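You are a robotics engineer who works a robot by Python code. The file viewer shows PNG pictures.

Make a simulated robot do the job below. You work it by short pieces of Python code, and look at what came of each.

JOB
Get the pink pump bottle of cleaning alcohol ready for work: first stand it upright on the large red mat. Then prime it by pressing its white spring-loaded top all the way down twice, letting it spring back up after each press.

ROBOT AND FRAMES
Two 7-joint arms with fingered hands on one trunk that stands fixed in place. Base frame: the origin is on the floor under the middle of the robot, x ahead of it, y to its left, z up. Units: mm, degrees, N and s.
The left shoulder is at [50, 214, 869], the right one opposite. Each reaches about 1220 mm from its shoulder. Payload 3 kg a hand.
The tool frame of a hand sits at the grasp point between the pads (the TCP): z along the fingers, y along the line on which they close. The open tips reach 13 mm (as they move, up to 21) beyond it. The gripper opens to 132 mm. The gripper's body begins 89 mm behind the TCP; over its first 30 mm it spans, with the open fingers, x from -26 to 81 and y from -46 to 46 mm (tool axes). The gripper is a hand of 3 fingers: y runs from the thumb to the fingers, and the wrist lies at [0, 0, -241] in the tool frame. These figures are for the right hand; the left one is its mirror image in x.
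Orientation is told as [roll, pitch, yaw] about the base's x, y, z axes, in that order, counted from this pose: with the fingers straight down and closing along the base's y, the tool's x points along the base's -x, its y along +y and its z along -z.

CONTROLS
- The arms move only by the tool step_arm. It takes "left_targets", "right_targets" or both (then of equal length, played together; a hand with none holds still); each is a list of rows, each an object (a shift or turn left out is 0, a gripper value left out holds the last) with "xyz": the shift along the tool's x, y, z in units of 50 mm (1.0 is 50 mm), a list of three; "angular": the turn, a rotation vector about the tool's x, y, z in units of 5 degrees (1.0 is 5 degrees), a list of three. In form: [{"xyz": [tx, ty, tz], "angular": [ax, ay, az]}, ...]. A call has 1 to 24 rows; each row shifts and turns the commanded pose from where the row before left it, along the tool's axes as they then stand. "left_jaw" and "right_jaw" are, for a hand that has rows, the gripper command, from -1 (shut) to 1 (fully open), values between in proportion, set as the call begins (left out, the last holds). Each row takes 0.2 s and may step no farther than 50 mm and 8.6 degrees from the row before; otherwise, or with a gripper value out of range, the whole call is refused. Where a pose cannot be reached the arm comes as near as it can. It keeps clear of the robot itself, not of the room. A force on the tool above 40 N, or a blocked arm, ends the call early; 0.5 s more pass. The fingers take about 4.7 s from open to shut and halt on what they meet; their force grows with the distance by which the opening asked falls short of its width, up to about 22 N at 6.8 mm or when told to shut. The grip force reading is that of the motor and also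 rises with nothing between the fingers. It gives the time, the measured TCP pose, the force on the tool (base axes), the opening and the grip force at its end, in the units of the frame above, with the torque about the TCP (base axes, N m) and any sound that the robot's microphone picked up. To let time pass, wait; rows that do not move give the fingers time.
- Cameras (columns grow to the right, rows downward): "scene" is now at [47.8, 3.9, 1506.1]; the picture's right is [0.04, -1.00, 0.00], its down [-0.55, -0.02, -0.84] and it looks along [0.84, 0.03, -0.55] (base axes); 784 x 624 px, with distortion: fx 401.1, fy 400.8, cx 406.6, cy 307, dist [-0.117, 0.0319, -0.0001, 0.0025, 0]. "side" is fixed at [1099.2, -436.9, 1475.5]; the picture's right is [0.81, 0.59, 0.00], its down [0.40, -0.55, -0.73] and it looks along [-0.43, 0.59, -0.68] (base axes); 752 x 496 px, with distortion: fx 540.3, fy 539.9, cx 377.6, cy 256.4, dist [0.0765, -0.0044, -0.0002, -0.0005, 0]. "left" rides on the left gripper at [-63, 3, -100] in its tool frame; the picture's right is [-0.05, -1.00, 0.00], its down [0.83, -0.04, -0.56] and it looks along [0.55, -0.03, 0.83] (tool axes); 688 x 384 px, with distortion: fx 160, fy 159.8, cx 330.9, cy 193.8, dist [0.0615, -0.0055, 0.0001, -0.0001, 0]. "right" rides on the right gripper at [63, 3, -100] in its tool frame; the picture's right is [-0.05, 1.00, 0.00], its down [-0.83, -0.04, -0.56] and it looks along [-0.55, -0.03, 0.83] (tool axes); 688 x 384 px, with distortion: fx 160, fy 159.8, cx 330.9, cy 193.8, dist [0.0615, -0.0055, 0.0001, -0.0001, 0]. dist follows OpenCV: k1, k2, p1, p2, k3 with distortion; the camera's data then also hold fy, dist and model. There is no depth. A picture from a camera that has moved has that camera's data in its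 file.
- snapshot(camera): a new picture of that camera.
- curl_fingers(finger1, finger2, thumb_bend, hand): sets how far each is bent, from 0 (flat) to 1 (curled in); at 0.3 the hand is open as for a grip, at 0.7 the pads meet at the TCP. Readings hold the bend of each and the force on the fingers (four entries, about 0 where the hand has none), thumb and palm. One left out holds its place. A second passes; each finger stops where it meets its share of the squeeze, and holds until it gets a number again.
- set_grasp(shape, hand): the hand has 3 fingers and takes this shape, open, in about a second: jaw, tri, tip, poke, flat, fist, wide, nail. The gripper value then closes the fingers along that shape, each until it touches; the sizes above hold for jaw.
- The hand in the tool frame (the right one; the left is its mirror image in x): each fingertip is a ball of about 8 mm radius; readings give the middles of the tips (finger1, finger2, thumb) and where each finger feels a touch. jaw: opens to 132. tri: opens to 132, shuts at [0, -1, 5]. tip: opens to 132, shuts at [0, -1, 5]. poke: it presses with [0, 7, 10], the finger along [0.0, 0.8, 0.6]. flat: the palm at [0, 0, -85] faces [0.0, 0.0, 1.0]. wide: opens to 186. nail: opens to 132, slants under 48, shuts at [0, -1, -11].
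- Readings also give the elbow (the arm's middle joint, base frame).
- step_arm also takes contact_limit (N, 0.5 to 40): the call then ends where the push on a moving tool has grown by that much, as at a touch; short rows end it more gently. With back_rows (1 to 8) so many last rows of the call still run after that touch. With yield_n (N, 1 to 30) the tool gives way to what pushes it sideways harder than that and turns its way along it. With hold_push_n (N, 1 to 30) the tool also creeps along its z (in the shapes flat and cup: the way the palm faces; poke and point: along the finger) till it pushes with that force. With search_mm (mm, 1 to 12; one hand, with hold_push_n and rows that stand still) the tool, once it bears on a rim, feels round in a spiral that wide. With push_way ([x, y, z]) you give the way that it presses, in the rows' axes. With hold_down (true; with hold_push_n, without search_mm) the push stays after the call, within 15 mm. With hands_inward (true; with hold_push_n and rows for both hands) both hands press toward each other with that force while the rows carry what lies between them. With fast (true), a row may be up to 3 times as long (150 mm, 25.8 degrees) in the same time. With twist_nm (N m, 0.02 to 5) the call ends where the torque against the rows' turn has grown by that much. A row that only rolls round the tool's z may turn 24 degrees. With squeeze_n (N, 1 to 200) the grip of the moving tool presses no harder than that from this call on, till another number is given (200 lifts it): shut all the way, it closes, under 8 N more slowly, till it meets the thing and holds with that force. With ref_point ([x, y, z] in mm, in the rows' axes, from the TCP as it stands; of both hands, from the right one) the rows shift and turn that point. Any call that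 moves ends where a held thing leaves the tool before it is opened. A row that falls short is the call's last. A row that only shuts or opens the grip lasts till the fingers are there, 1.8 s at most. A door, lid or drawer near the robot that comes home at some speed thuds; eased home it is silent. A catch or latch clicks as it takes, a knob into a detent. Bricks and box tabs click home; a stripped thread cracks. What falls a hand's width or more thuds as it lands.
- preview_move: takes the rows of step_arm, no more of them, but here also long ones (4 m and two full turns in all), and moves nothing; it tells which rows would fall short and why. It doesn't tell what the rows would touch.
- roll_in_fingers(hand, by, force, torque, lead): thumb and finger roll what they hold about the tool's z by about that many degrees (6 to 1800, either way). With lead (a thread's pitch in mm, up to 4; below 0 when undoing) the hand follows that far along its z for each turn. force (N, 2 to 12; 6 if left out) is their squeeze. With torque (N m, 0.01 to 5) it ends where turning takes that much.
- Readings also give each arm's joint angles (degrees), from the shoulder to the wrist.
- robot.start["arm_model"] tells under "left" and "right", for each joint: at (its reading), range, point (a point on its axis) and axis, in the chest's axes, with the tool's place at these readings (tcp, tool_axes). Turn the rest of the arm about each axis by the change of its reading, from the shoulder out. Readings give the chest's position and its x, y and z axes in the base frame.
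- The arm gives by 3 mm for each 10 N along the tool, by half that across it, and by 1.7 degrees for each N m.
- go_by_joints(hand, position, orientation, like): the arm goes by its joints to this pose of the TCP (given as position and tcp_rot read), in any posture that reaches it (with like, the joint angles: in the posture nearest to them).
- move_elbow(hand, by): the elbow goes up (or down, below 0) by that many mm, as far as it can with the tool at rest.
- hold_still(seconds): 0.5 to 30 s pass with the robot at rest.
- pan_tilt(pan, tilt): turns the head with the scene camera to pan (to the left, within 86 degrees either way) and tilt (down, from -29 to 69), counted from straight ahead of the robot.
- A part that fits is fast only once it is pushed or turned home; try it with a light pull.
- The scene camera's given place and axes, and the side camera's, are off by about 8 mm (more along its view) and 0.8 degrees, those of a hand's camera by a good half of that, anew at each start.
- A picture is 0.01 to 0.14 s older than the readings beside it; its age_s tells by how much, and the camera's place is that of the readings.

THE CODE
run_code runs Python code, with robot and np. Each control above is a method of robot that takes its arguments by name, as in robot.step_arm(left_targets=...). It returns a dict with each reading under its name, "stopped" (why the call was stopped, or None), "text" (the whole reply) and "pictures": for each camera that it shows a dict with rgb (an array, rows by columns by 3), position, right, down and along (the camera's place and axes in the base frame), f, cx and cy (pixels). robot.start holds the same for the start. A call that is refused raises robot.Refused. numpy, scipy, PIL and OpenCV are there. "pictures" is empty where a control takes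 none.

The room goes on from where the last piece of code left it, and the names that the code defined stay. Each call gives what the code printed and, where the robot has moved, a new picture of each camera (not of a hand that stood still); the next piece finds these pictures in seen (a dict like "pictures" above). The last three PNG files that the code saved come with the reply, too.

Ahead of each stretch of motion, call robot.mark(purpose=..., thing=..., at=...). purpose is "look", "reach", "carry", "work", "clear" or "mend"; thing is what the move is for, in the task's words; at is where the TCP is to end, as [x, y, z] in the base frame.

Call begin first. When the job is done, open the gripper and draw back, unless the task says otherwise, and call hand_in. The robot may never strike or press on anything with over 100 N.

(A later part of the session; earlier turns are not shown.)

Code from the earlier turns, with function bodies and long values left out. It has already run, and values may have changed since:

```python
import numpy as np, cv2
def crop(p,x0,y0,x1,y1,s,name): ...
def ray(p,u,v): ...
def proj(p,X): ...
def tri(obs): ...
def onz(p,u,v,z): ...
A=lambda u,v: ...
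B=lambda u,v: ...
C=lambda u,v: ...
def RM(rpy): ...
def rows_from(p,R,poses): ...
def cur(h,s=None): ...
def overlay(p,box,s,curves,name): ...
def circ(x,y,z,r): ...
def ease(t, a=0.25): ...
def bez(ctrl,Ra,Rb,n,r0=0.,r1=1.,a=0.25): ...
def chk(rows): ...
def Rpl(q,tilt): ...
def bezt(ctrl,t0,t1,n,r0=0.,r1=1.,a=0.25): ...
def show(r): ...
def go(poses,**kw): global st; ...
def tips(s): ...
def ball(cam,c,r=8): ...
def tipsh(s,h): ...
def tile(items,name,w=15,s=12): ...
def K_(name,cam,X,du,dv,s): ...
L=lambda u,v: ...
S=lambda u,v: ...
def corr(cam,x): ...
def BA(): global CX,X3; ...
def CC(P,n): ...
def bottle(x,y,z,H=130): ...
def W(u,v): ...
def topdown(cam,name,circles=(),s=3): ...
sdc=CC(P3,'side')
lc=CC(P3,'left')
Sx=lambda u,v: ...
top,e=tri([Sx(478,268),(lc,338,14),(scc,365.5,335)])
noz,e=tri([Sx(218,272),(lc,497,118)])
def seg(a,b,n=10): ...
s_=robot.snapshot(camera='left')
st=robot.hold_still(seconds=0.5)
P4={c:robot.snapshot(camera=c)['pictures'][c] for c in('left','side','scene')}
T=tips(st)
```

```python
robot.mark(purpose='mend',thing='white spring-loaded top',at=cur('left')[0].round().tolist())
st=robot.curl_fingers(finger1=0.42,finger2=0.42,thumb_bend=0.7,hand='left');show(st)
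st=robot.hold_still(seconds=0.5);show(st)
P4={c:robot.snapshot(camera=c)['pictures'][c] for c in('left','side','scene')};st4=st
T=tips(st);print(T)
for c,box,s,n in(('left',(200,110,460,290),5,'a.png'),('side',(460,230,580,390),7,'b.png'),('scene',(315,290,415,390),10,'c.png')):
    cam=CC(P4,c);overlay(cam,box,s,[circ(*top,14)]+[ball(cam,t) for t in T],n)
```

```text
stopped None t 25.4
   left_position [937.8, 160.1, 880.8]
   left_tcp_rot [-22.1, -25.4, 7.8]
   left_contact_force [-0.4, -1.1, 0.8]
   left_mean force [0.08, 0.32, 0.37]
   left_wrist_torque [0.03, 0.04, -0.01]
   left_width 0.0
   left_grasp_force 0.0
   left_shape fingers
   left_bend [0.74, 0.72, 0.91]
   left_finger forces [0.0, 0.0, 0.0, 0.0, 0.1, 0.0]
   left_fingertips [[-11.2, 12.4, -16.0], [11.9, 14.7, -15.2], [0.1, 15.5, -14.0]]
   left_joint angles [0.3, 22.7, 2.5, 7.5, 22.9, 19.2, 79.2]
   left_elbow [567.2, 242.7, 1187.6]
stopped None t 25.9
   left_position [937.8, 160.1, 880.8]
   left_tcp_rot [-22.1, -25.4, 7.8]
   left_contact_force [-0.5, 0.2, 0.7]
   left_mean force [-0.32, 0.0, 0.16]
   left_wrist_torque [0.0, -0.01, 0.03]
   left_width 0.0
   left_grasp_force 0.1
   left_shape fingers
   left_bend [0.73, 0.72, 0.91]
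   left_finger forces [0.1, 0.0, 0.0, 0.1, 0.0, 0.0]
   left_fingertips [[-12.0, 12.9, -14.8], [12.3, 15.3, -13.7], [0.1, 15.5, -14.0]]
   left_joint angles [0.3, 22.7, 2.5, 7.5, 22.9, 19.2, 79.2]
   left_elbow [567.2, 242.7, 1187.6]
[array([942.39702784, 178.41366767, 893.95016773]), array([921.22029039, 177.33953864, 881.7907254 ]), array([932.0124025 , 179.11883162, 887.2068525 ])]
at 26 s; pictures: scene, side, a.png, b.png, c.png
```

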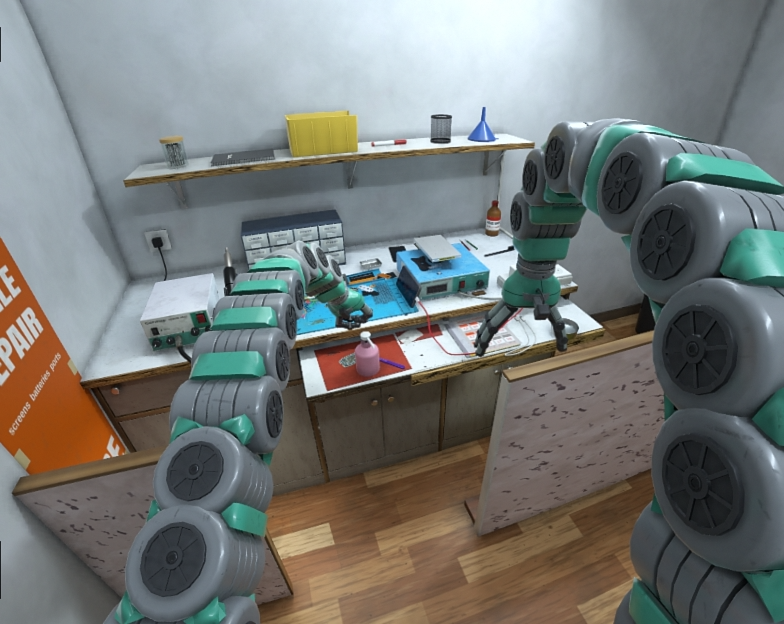

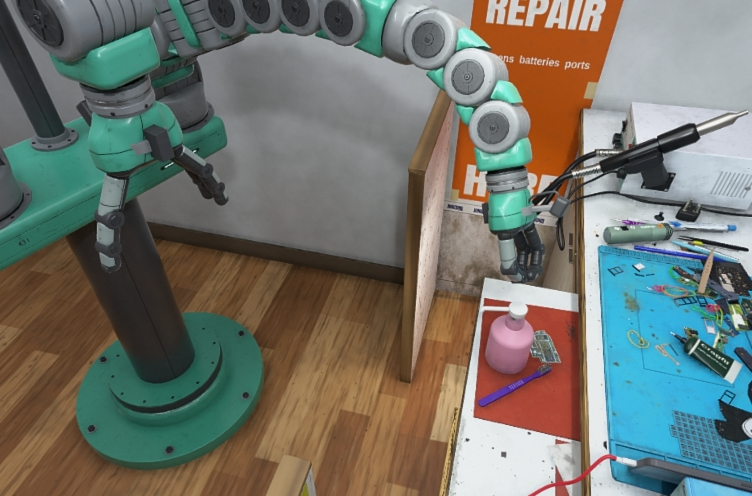

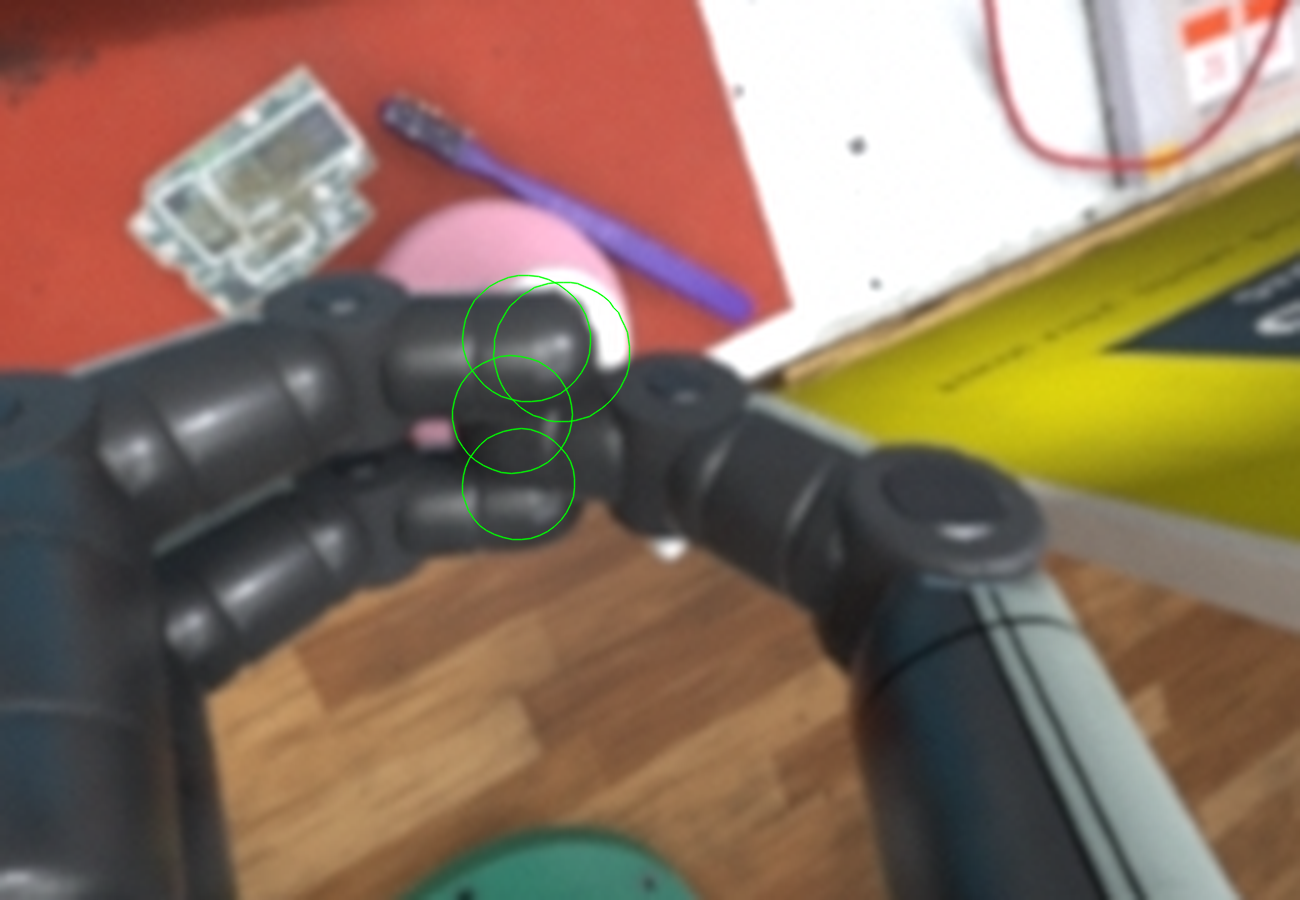

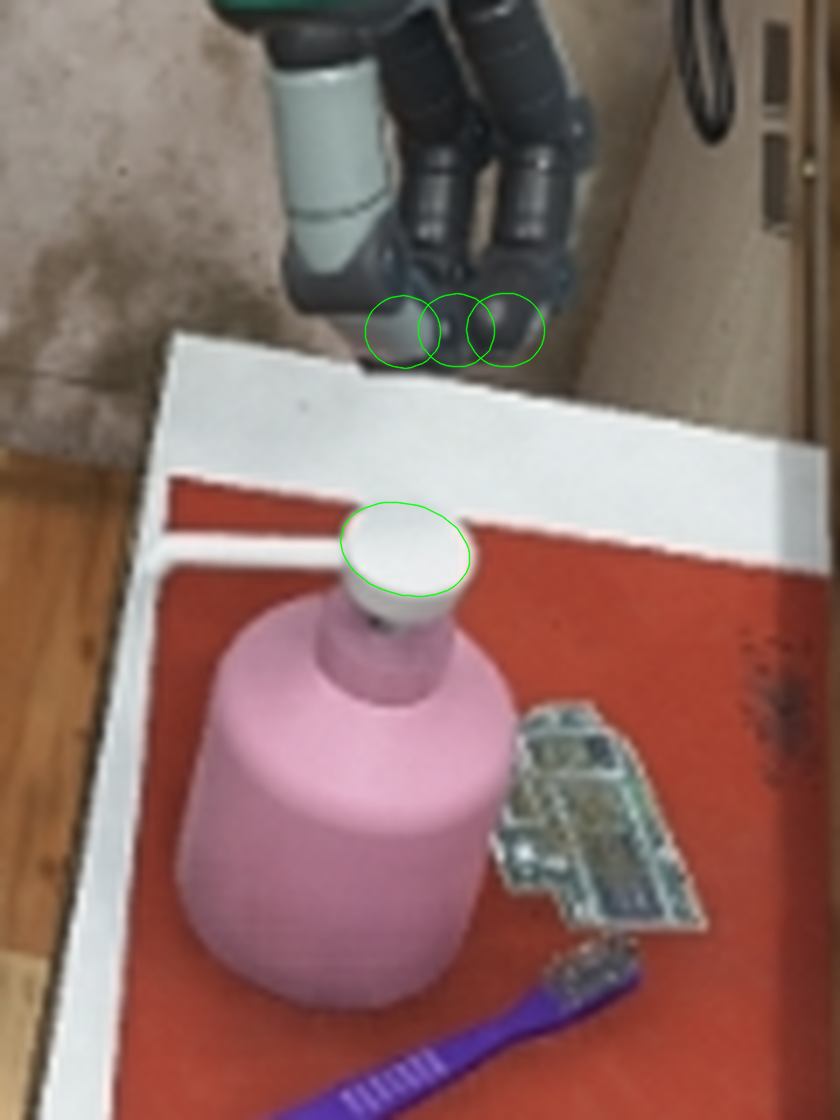

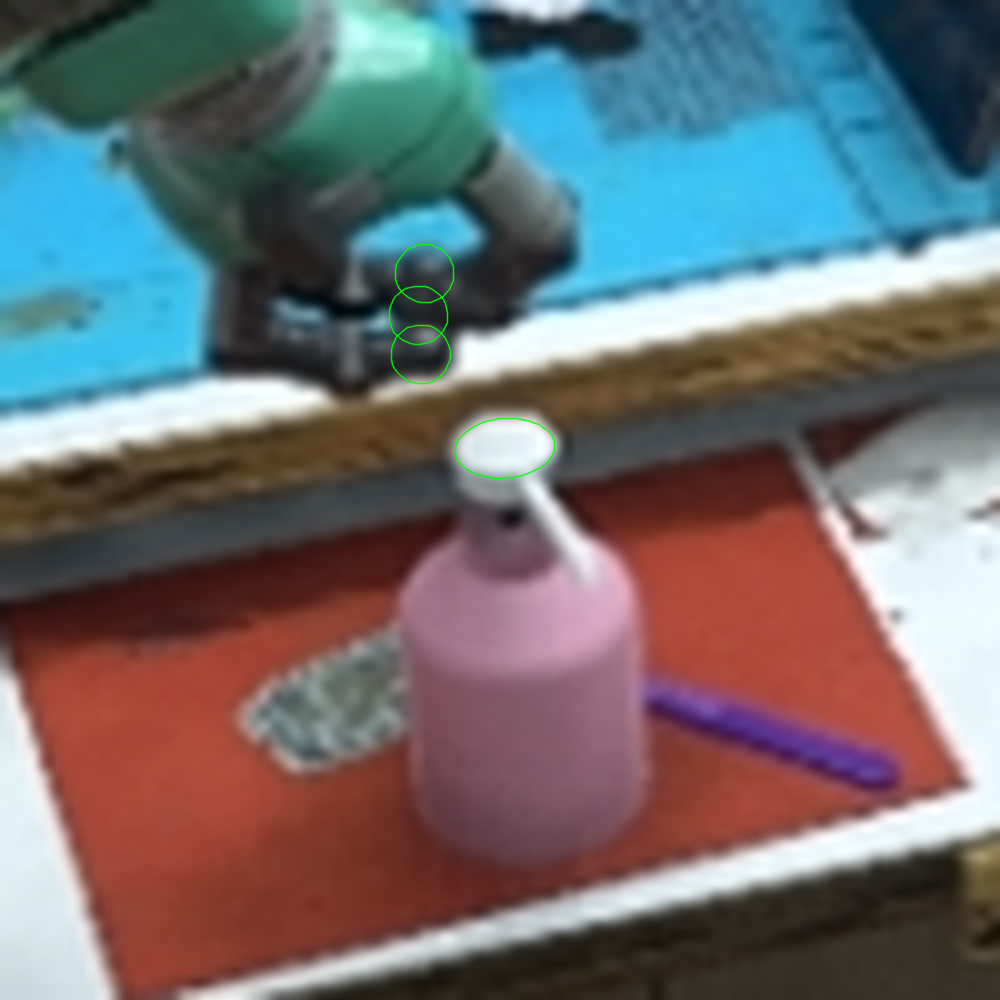

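```python
st=robot.set_grasp(shape='jaw',hand='left');show(st)
```

```text
stopped None t 26.8
   left_position [937.8, 160.1, 880.8]
   left_tcp_rot [-22.1, -25.4, 7.8]
   left_contact_force [0.5, -0.1, -0.4]
   left_wrist_torque [0.01, 0.0, 0.0]
   left_width 132.0
   left_grasp_force 0.1
   left_shape jaw
   left_bend [0.31, 0.29, 0.3]
   left_finger forces [0.0, 0.1, 0.0, 0.0, 0.0, 0.0]
   left_fingertips [[-12.0, 73.3, 6.5], [12.4, 75.3, 4.8], [0.2, -73.8, 5.9]]
   left_joint angles [0.3, 22.7, 2.5, 7.5, 22.9, 19.2, 79.2]
   left_elbow [567.2, 242.7, 1187.6]
at 27 s; pictures: scene, left, side
```

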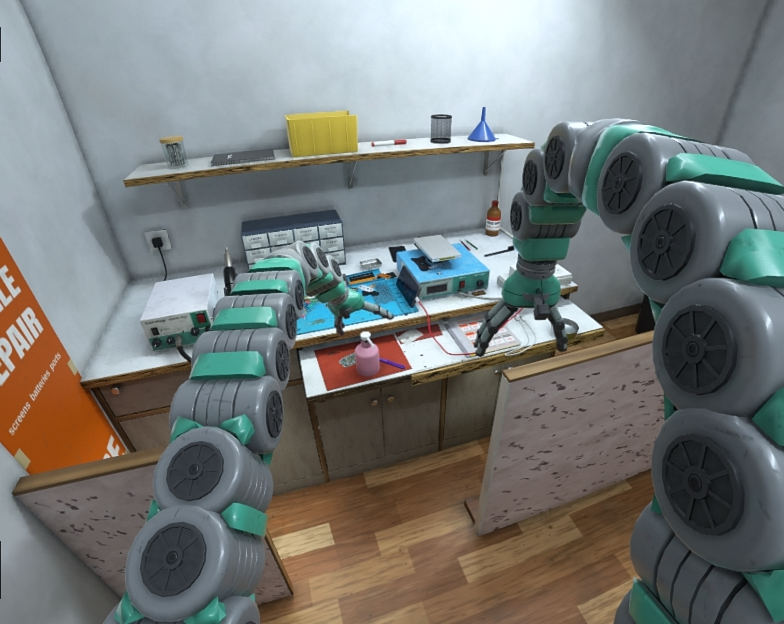

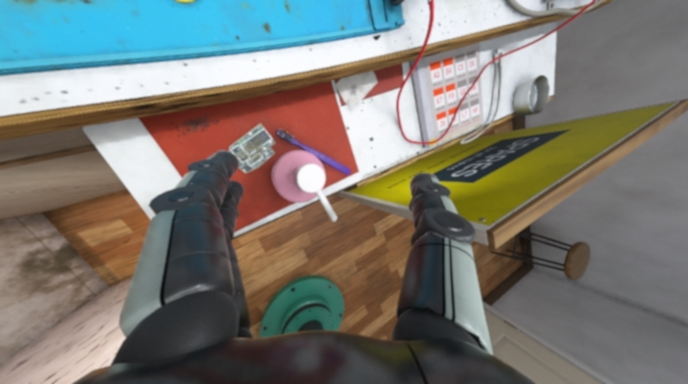

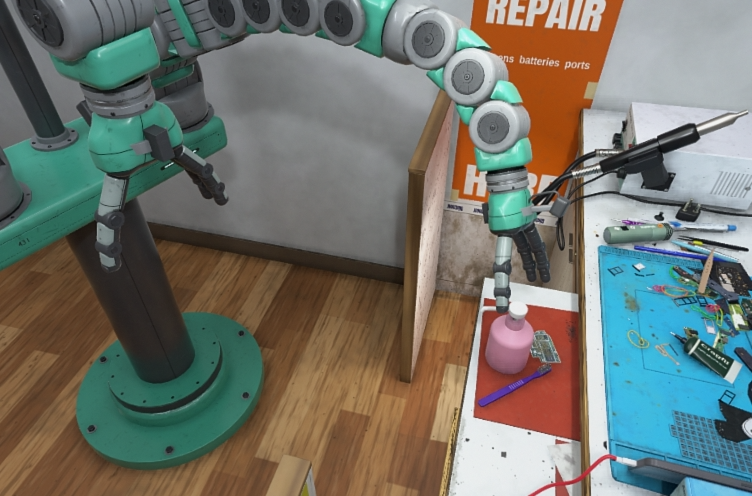

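```python
P5=dict(seen)
im=np.asarray(P5['left']['rgb']).astype(np.uint8)
sub=im[155:200,288:335];m=(sub.min(2)>215).astype(np.uint8)
m=cv2.morphologyEx(m,cv2.MORPH_OPEN,cv2.getStructuringElement(cv2.MORPH_ELLIPSE,(17,17)))
ys,xs=np.nonzero(m);uc,vc=xs.mean()+288,ys.mean()+155;print(uc,vc,np.sqrt(m.sum()/np.pi))
top2,e=tri([(CC(P5,'left'),uc,vc),(CC(P5,'side'),460+408/7-.5,230+549/7-.5),(CC(P5,'scene'),315+50.6-.5,290+44.6-.5),(lc,338,14)]);print(top2,e)
robot.mark(purpose='reach',thing='white spring-loaded top',at=(top2+[0,7,10]).round().tolist())
st=robot.curl_fingers(thumb_bend=0.7,hand='left');show(st)
print(tips(st))
```

```text
311.01666666666665 177.69833333333332 13.81976597885342
[939.8 159.5 838.4] [1.1, 0.8, 1.0, 1.1]
stopped None t 28.1
   left_position [937.8, 160.1, 880.8]
   left_tcp_rot [-22.1, -25.4, 7.8]
   left_contact_force [-0.4, 0.0, 0.4]
   left_mean force [-0.02, 0.09, 0.1]
   left_wrist_torque [-0.02, -0.01, -0.02]
   left_width 84.3
   left_grasp_force 0.1
   left_shape fingers
   left_bend [0.3, 0.3, 0.71]
   left_finger forces [0.0, 0.0, 0.0, 0.0, 0.0, 0.0]
   left_fingertips [[-12.1, 73.8, 4.8], [12.3, 74.2, 4.5], [-0.3, -24.7, 11.4]]
   left_joint angles [0.3, 22.7, 2.5, 7.5, 22.9, 19.2, 79.2]
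   left_elbow [567.2, 242.7, 1187.6]
[array([953.2836943 , 229.4146249 , 856.89125712]), array([931.32645793, 226.89485138, 846.54038701]), array([942.29603178, 133.2878979 , 879.78172738])]
at 28 s; pictures: scene, left, side
```

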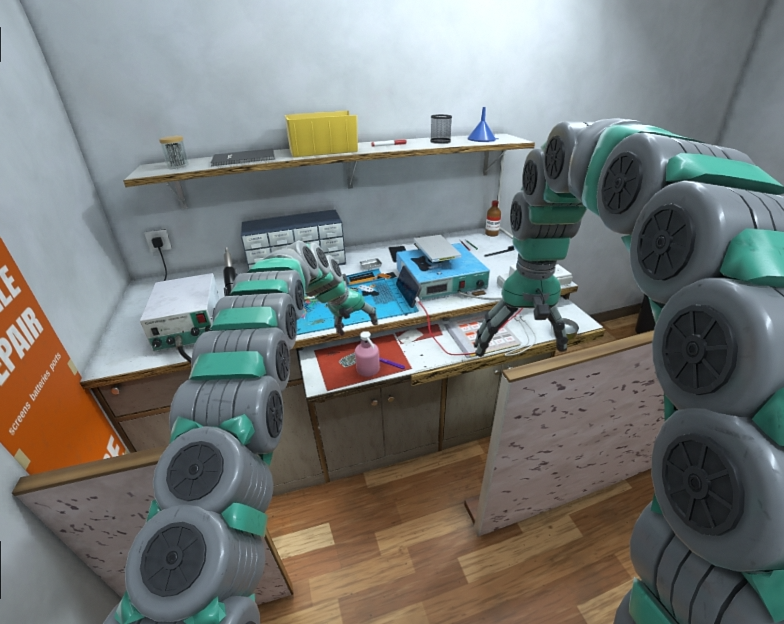

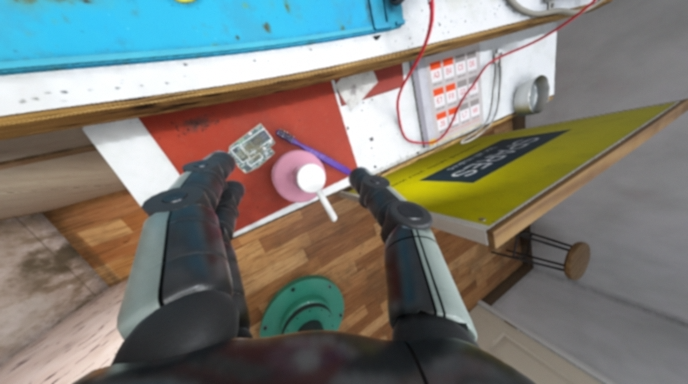

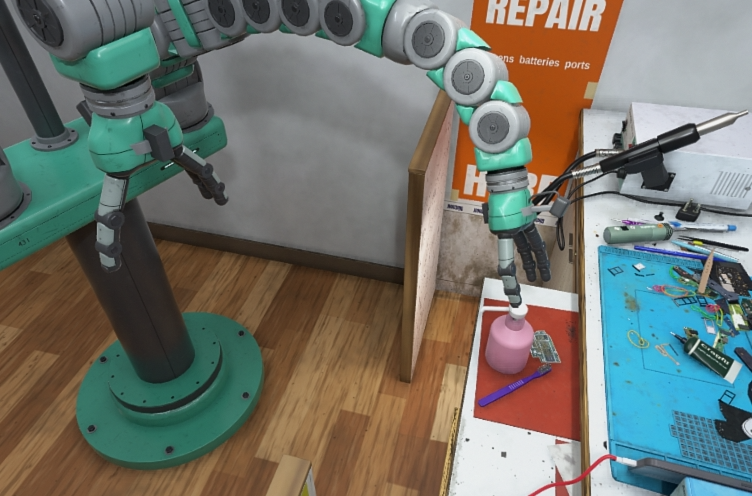

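```python
top=top2
p,R=cur('left')
tt=np.array(st['left_fingertips'][2]);tt[0]=0
A0=top+[0,0,8+5]-R@tt
path=bez([p,A0+[0,0,16],A0],R,R,6)
pv=robot.preview_move(left_targets=rows_from(p,R,path+[(A0-[0,0,32],R)]))['text'];print(pv)
if pv.startswith('every row'):
    robot.mark(purpose='reach',thing='white spring-loaded top',at=A0.round().tolist())
    go(path);print(A0,tips(st)[2])
def look(tag=''):
    global PL
    PL={c:robot.snapshot(camera=c)['pictures'][c] for c in('left','side','scene')}
    T=tips(st)
    for c,box,s,n in(('left',(270,120,450,260),6,'a.png'),('side',(470,260,570,385),8,'b.png'),('scene',(335,305,400,385),12,'c.png')):
        cam=CC(PL,c);overlay(cam,box,s,[circ(*top,14),circ(top[0],top[1],711.5,34)]+[ball(cam,T[2])],n)
look()
```

```text
every row is in reach
left fingertips at the last pose, as now bent (base frame): [[949.0, 255.0, 797.0], [927.0, 252.0, 787.0], [938.0, 159.0, 820.0]]
rows 6 max mm 9.0 max deg 0.0
stopped None t 29.8
   left_position [932.5, 186.0, 853.2]
   left_tcp_rot [-22.2, -25.4, 7.8]
   left_contact_force [-0.6, -0.5, 0.2]
   left_wrist_torque [0.01, 0.02, 0.04]
   left_width 69.1
   left_grasp_force 0.0
   left_shape fingers
   left_bend [0.3, 0.3, 0.7]
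   left_finger forces [0.0, 0.1, 0.0, 0.0, 0.0, 0.0]
   left_fingertips [[-12.1, 73.8, 4.8], [12.3, 74.2, 4.5], [-0.3, -8.1, 4.4]]
   left_joint angles [1.0, 23.1, 3.5, 8.1, 24.3, 18.5, 74.8]
   left_elbow [564.5, 262.1, 1174.6]
[935.57246147 186.3488811  852.54695316] [934.44255347 177.01848515 852.41331264]
at 30 s; pictures: scene, left, side, a.png, b.png, c.png
```

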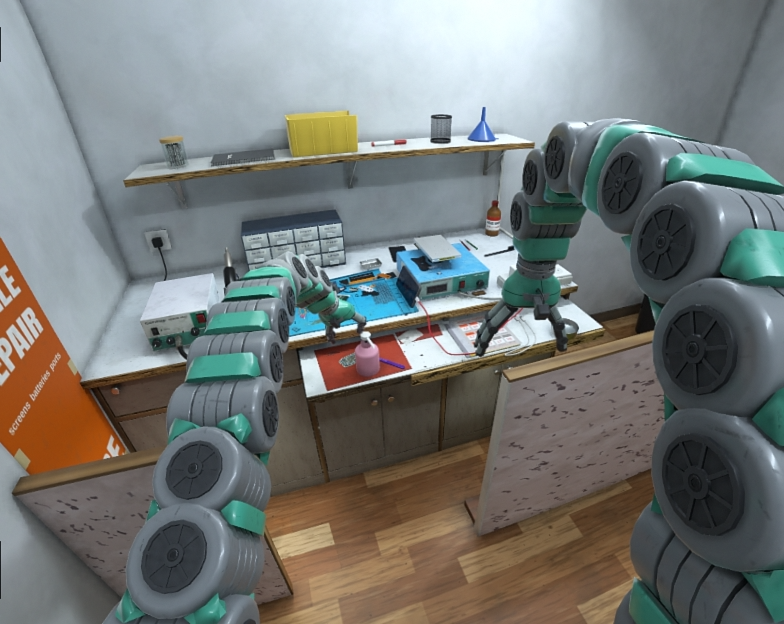

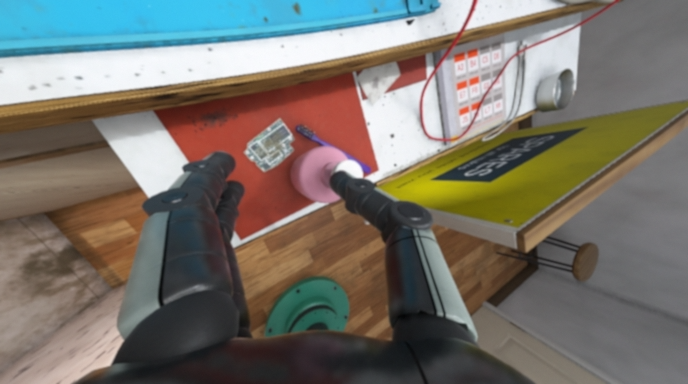

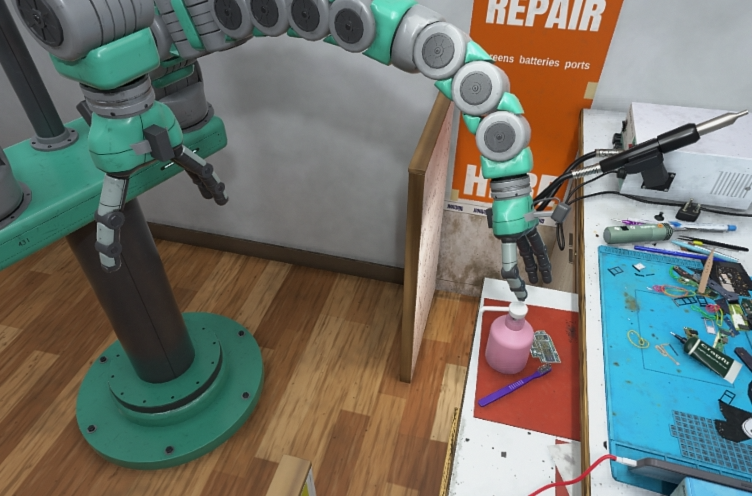

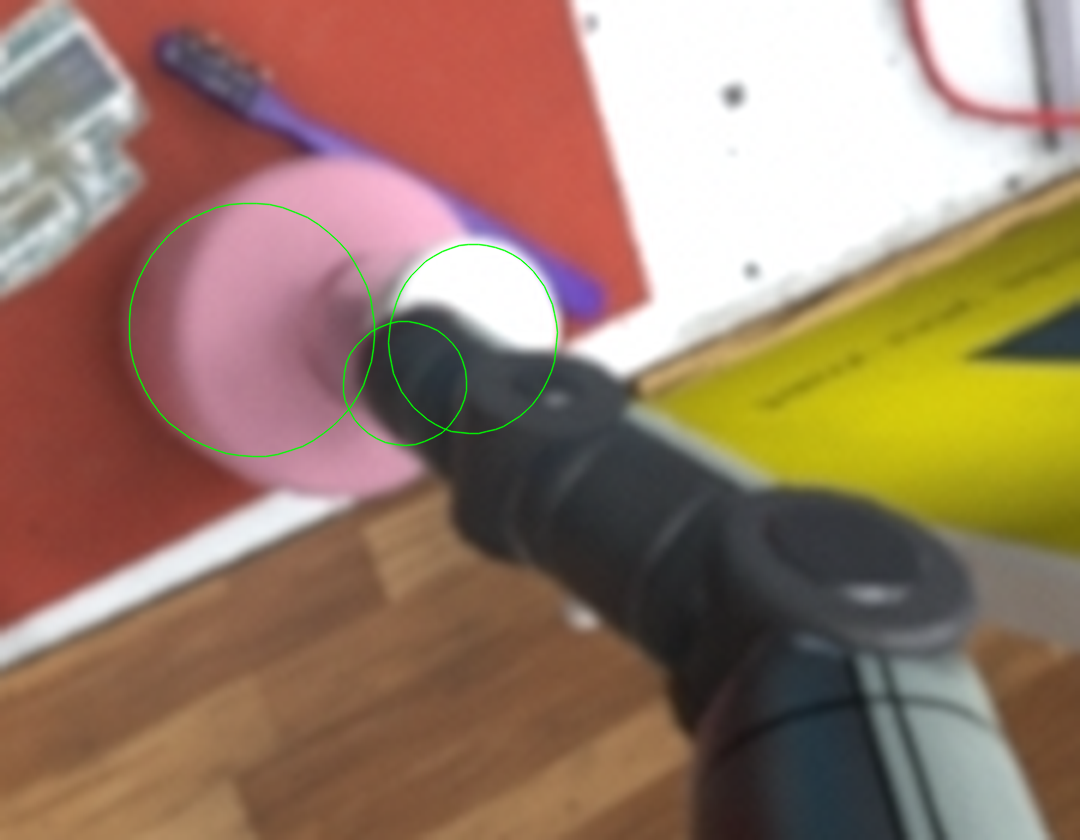

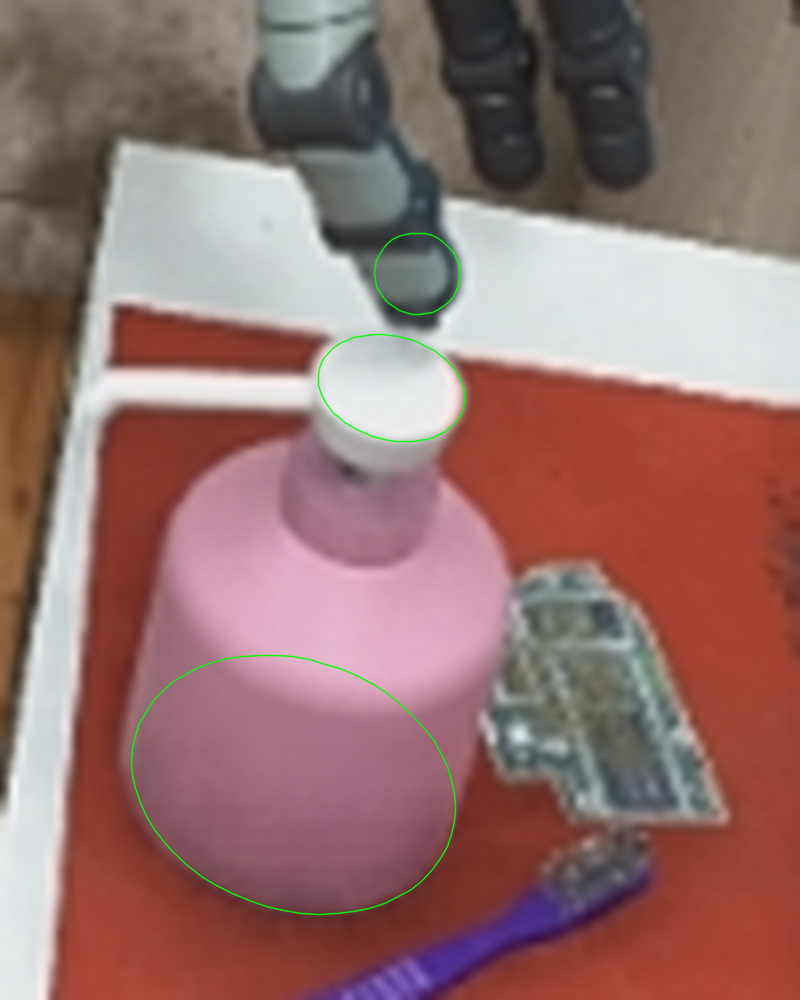

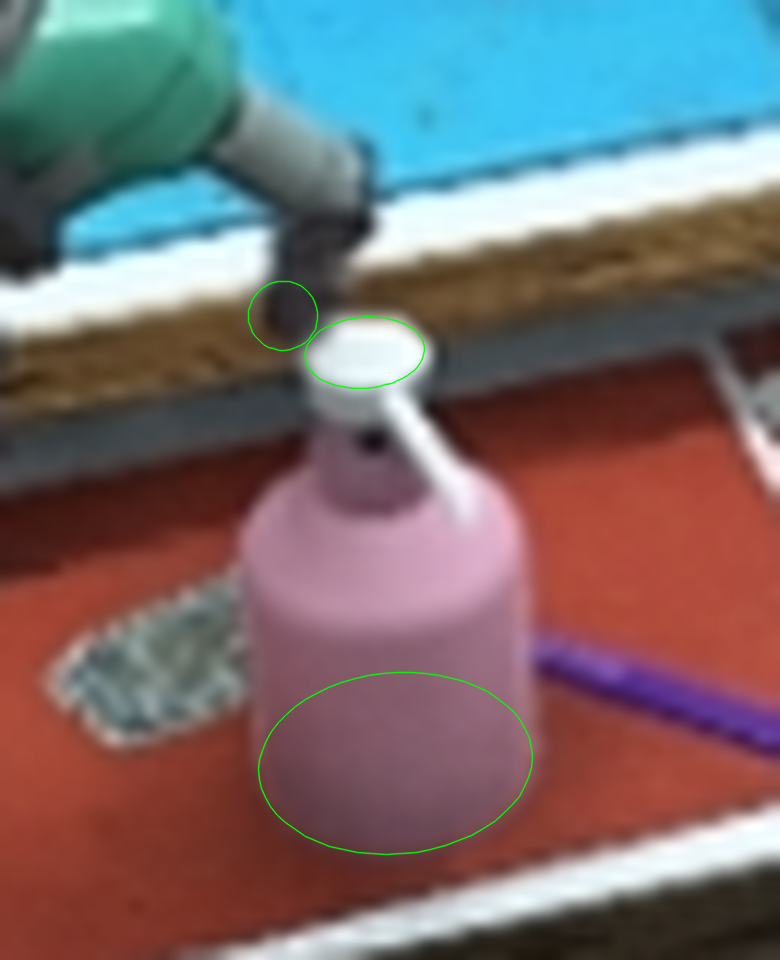

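```python
p,R=cur('left')
tt=np.array([0,-9,4.5])
A0=top+[-0.5,0,8+4]-R@tt
robot.mark(purpose='reach',thing='white spring-loaded top',at=A0.round().tolist())
go(bez([p,A0+[0,0,2],A0],R,R,3));tp=tips(st)[2];print(A0,tp)
if np.linalg.norm(tp[:2]-top[:2])<4.5:
    p,R=cur('left');Aup=p.copy()
    robot.mark(purpose='work',thing='white spring-loaded top',at=(p-[0,0,19]).round().tolist())
    go([(p-[0,0,z],R) for z in (3,6,9,12,15,18)],contact_limit=22);print(tips(st)[2])
look()
```

```text
rows 3 max mm 7.9 max deg 0.0
stopped None t 30.8
   left_position [939.6, 168.9, 852.3]
   left_tcp_rot [-22.1, -25.4, 7.8]
   left_contact_force [-0.7, -0.6, 0.3]
   left_wrist_torque [0.02, -0.02, 0.0]
   left_width 69.1
   left_grasp_force 0.0
   left_shape fingers
   left_bend [0.3, 0.3, 0.7]
   left_finger forces [0.1, 0.0, 0.1, 0.0, 0.0, 0.0]
   left_fingertips [[-12.1, 73.8, 4.8], [12.3, 74.2, 4.5], [-0.3, -8.1, 4.4]]
   left_joint angles [0.3, 23.5, 3.0, 7.6, 23.8, 18.6, 76.9]
   left_elbow [571.2, 250.9, 1170.8]
[937.61288867 169.39570819 851.09181983] [941.54910644 159.92118197 851.49886899]
rows 6 max mm 3.0 max deg 0.0
stopped None t 32.5
   left_position [939.4, 170.2, 838.4]
   left_tcp_rot [-22.4, -25.8, 8.1]
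   left_contact_force [-2.3, 1.1, 10.5]
   left_wrist_torque [-0.07, 0.01, -0.03]
   left_width 65.3
   left_grasp_force 4.8
   left_shape fingers
   left_bend [0.3, 0.3, 0.73]
   left_finger forces [0.0, 0.0, 0.0, 0.0, 10.2, 0.1]
   left_fingertips [[-12.1, 73.8, 4.8], [12.3, 74.2, 4.5], [0.1, -4.7, 4.1]]
   left_touch [None, None, [5.2, -6.6, 14.9]]
   left_joint angles [0.2, 23.6, 3.2, 8.0, 24.8, 17.9, 75.6]
   left_elbow [573.3, 252.0, 1159.2]
[941.0048855  164.46112244 836.5561923 ]
at 32 s; pictures: scene, left, side, a.png, b.png, c.png
```

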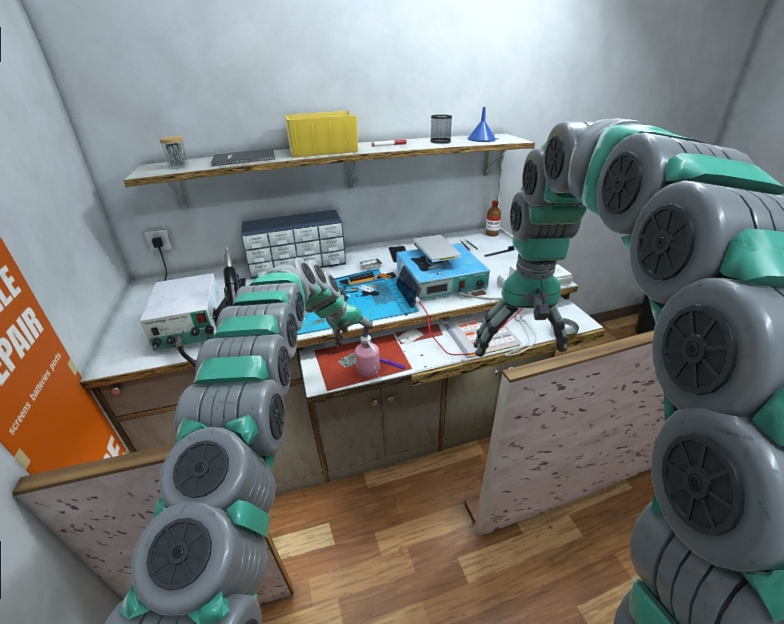

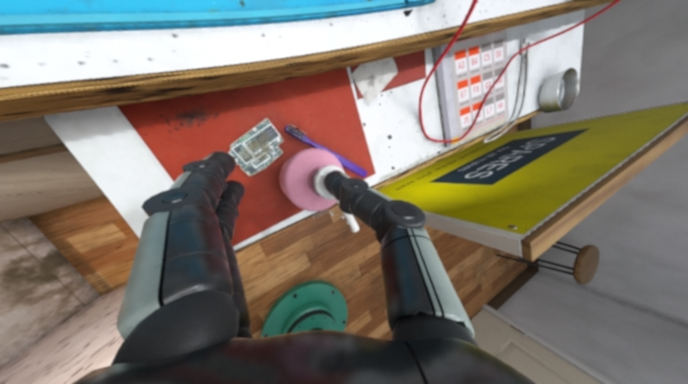

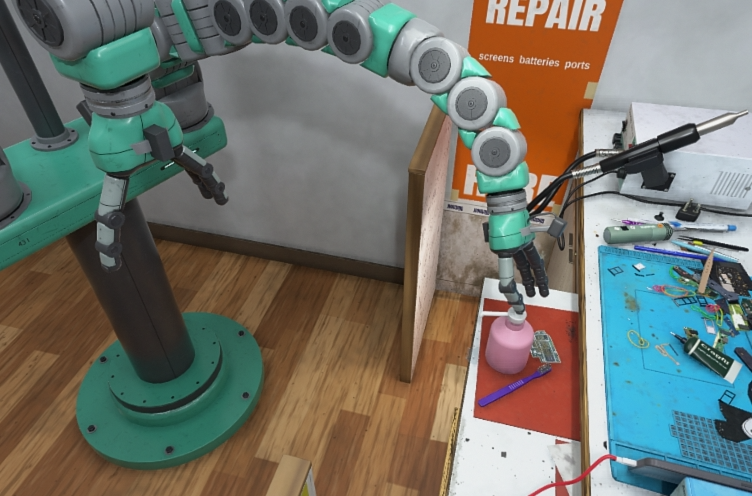

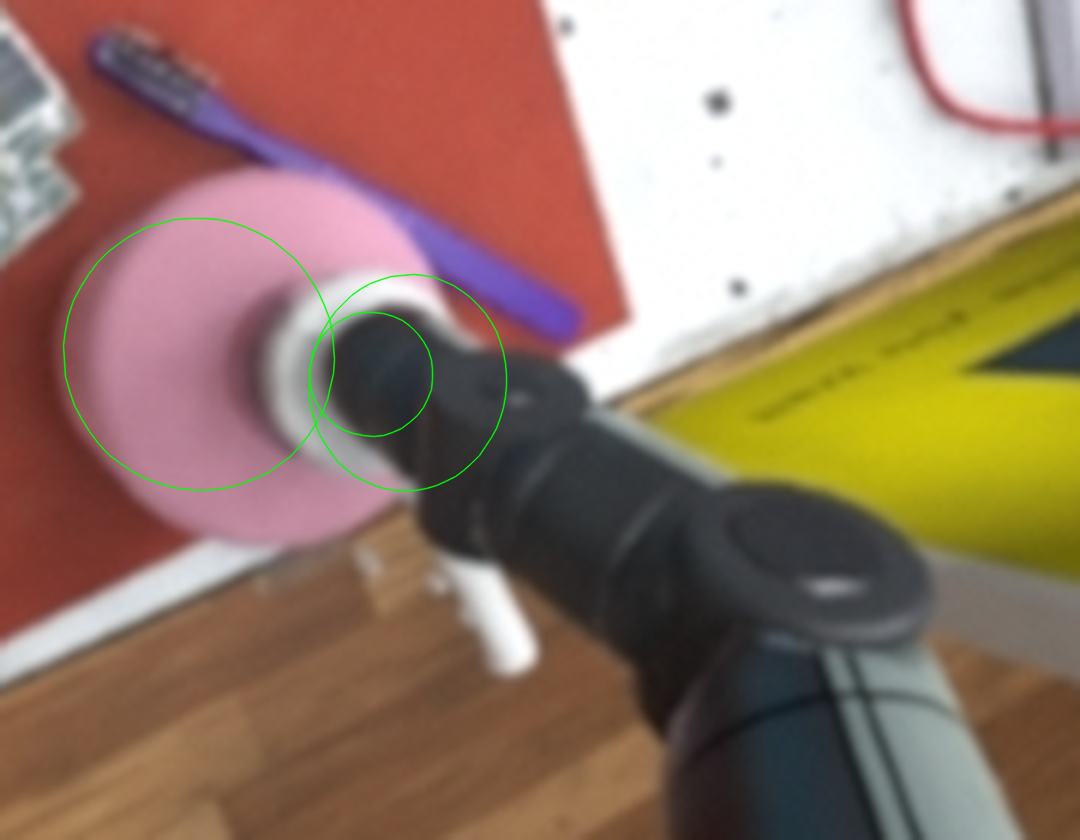

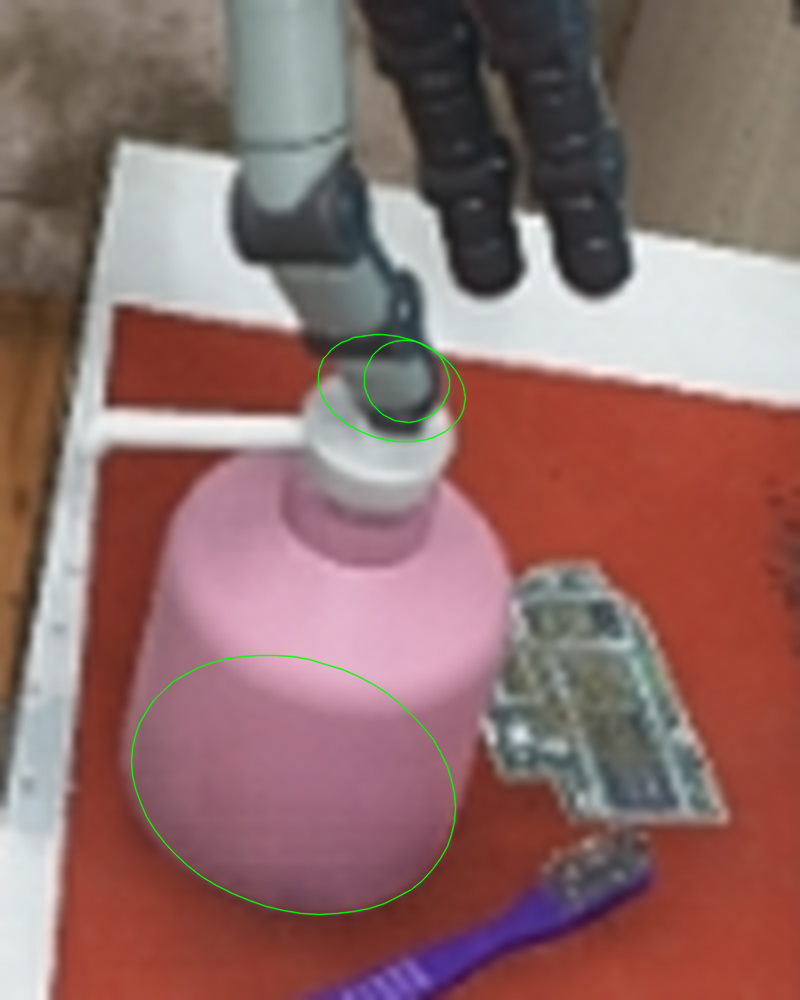

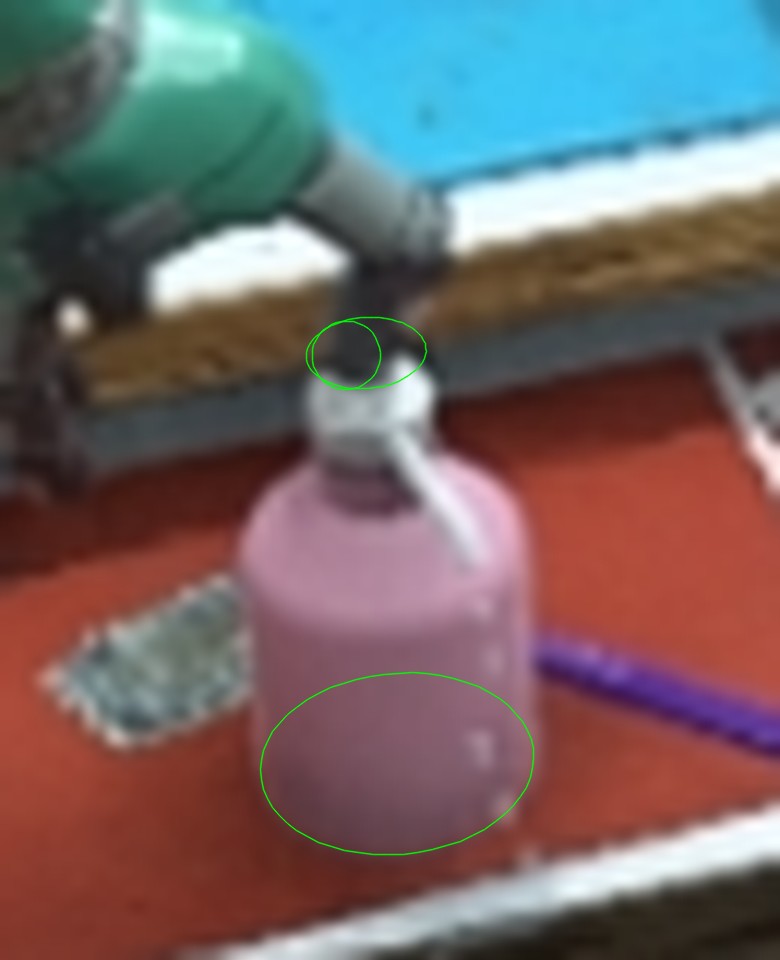

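```python
def touch():
    p,R=cur('left');t=st.get('left_touch')
    return None if not t or t[2] is None else (p+R@np.array(t[2])).round(1)
def avg(c,n=6): return np.mean([np.asarray(robot.snapshot(camera=c)['pictures'][c]['rgb'],float) for _ in range(n)],0)
def nozrow(im):
    s=np.asarray(im,float)[303:323,489:496,1].mean(1)
    s=np.clip((s-130)/80,0,1);return float((s*np.arange(303,323)).sum()/s.sum()),round(float(s.sum()),1)
print('px per mm',(proj(sdc,noz*.7+.3*top-[0,0,10])-proj(sdc,noz*.7+.3*top))/10)
print('up',nozrow(P4['side']['rgb']),'now',nozrow(avg('side')),touch())
p,R=cur('left')
go([(p+np.array([0,-0.2,-1])*z,R) for z in (2,4,5.5,7)],contact_limit=11);print(tips(st)[2],touch(),nozrow(avg('side')))
look()
```

```text
px per mm [[-0.08624821  0.41974753]]
up (307.9308329274233, 3.7) now (313.2566585956416, 3.4) [941.3 158.6 826. ]
rows 4 max mm 2.0 max deg 0.0
stopped None t 33.7
   left_position [937.7, 167.0, 835.6]
   left_tcp_rot [-22.6, -25.9, 8.2]
   left_contact_force [-2.3, -1.1, 19.4]
   left_wrist_torque [-0.29, 0.03, -0.05]
   left_width 68.5
   left_grasp_force 9.9
   left_shape fingers
   left_bend [0.3, 0.3, 0.69]
   left_finger forces [0.0, 0.0, 0.0, 0.0, 20.5, 0.1]
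   left_fingertips [[-12.1, 73.8, 4.8], [12.3, 74.2, 4.5], [0.3, -9.1, 2.7]]
   left_touch [None, None, [4.2, -8.4, 12.6]]
   left_joint angles [0.1, 23.6, 3.2, 8.2, 25.3, 17.6, 75.0]
   left_elbow [575.4, 252.1, 1158.2]
[938.34489229 157.55662305 836.37249315] [939.4 154.5 826.2] (313.4396405149381, 3.7)
at 34 s; pictures: scene, left, side, a.png, b.png, c.png
```

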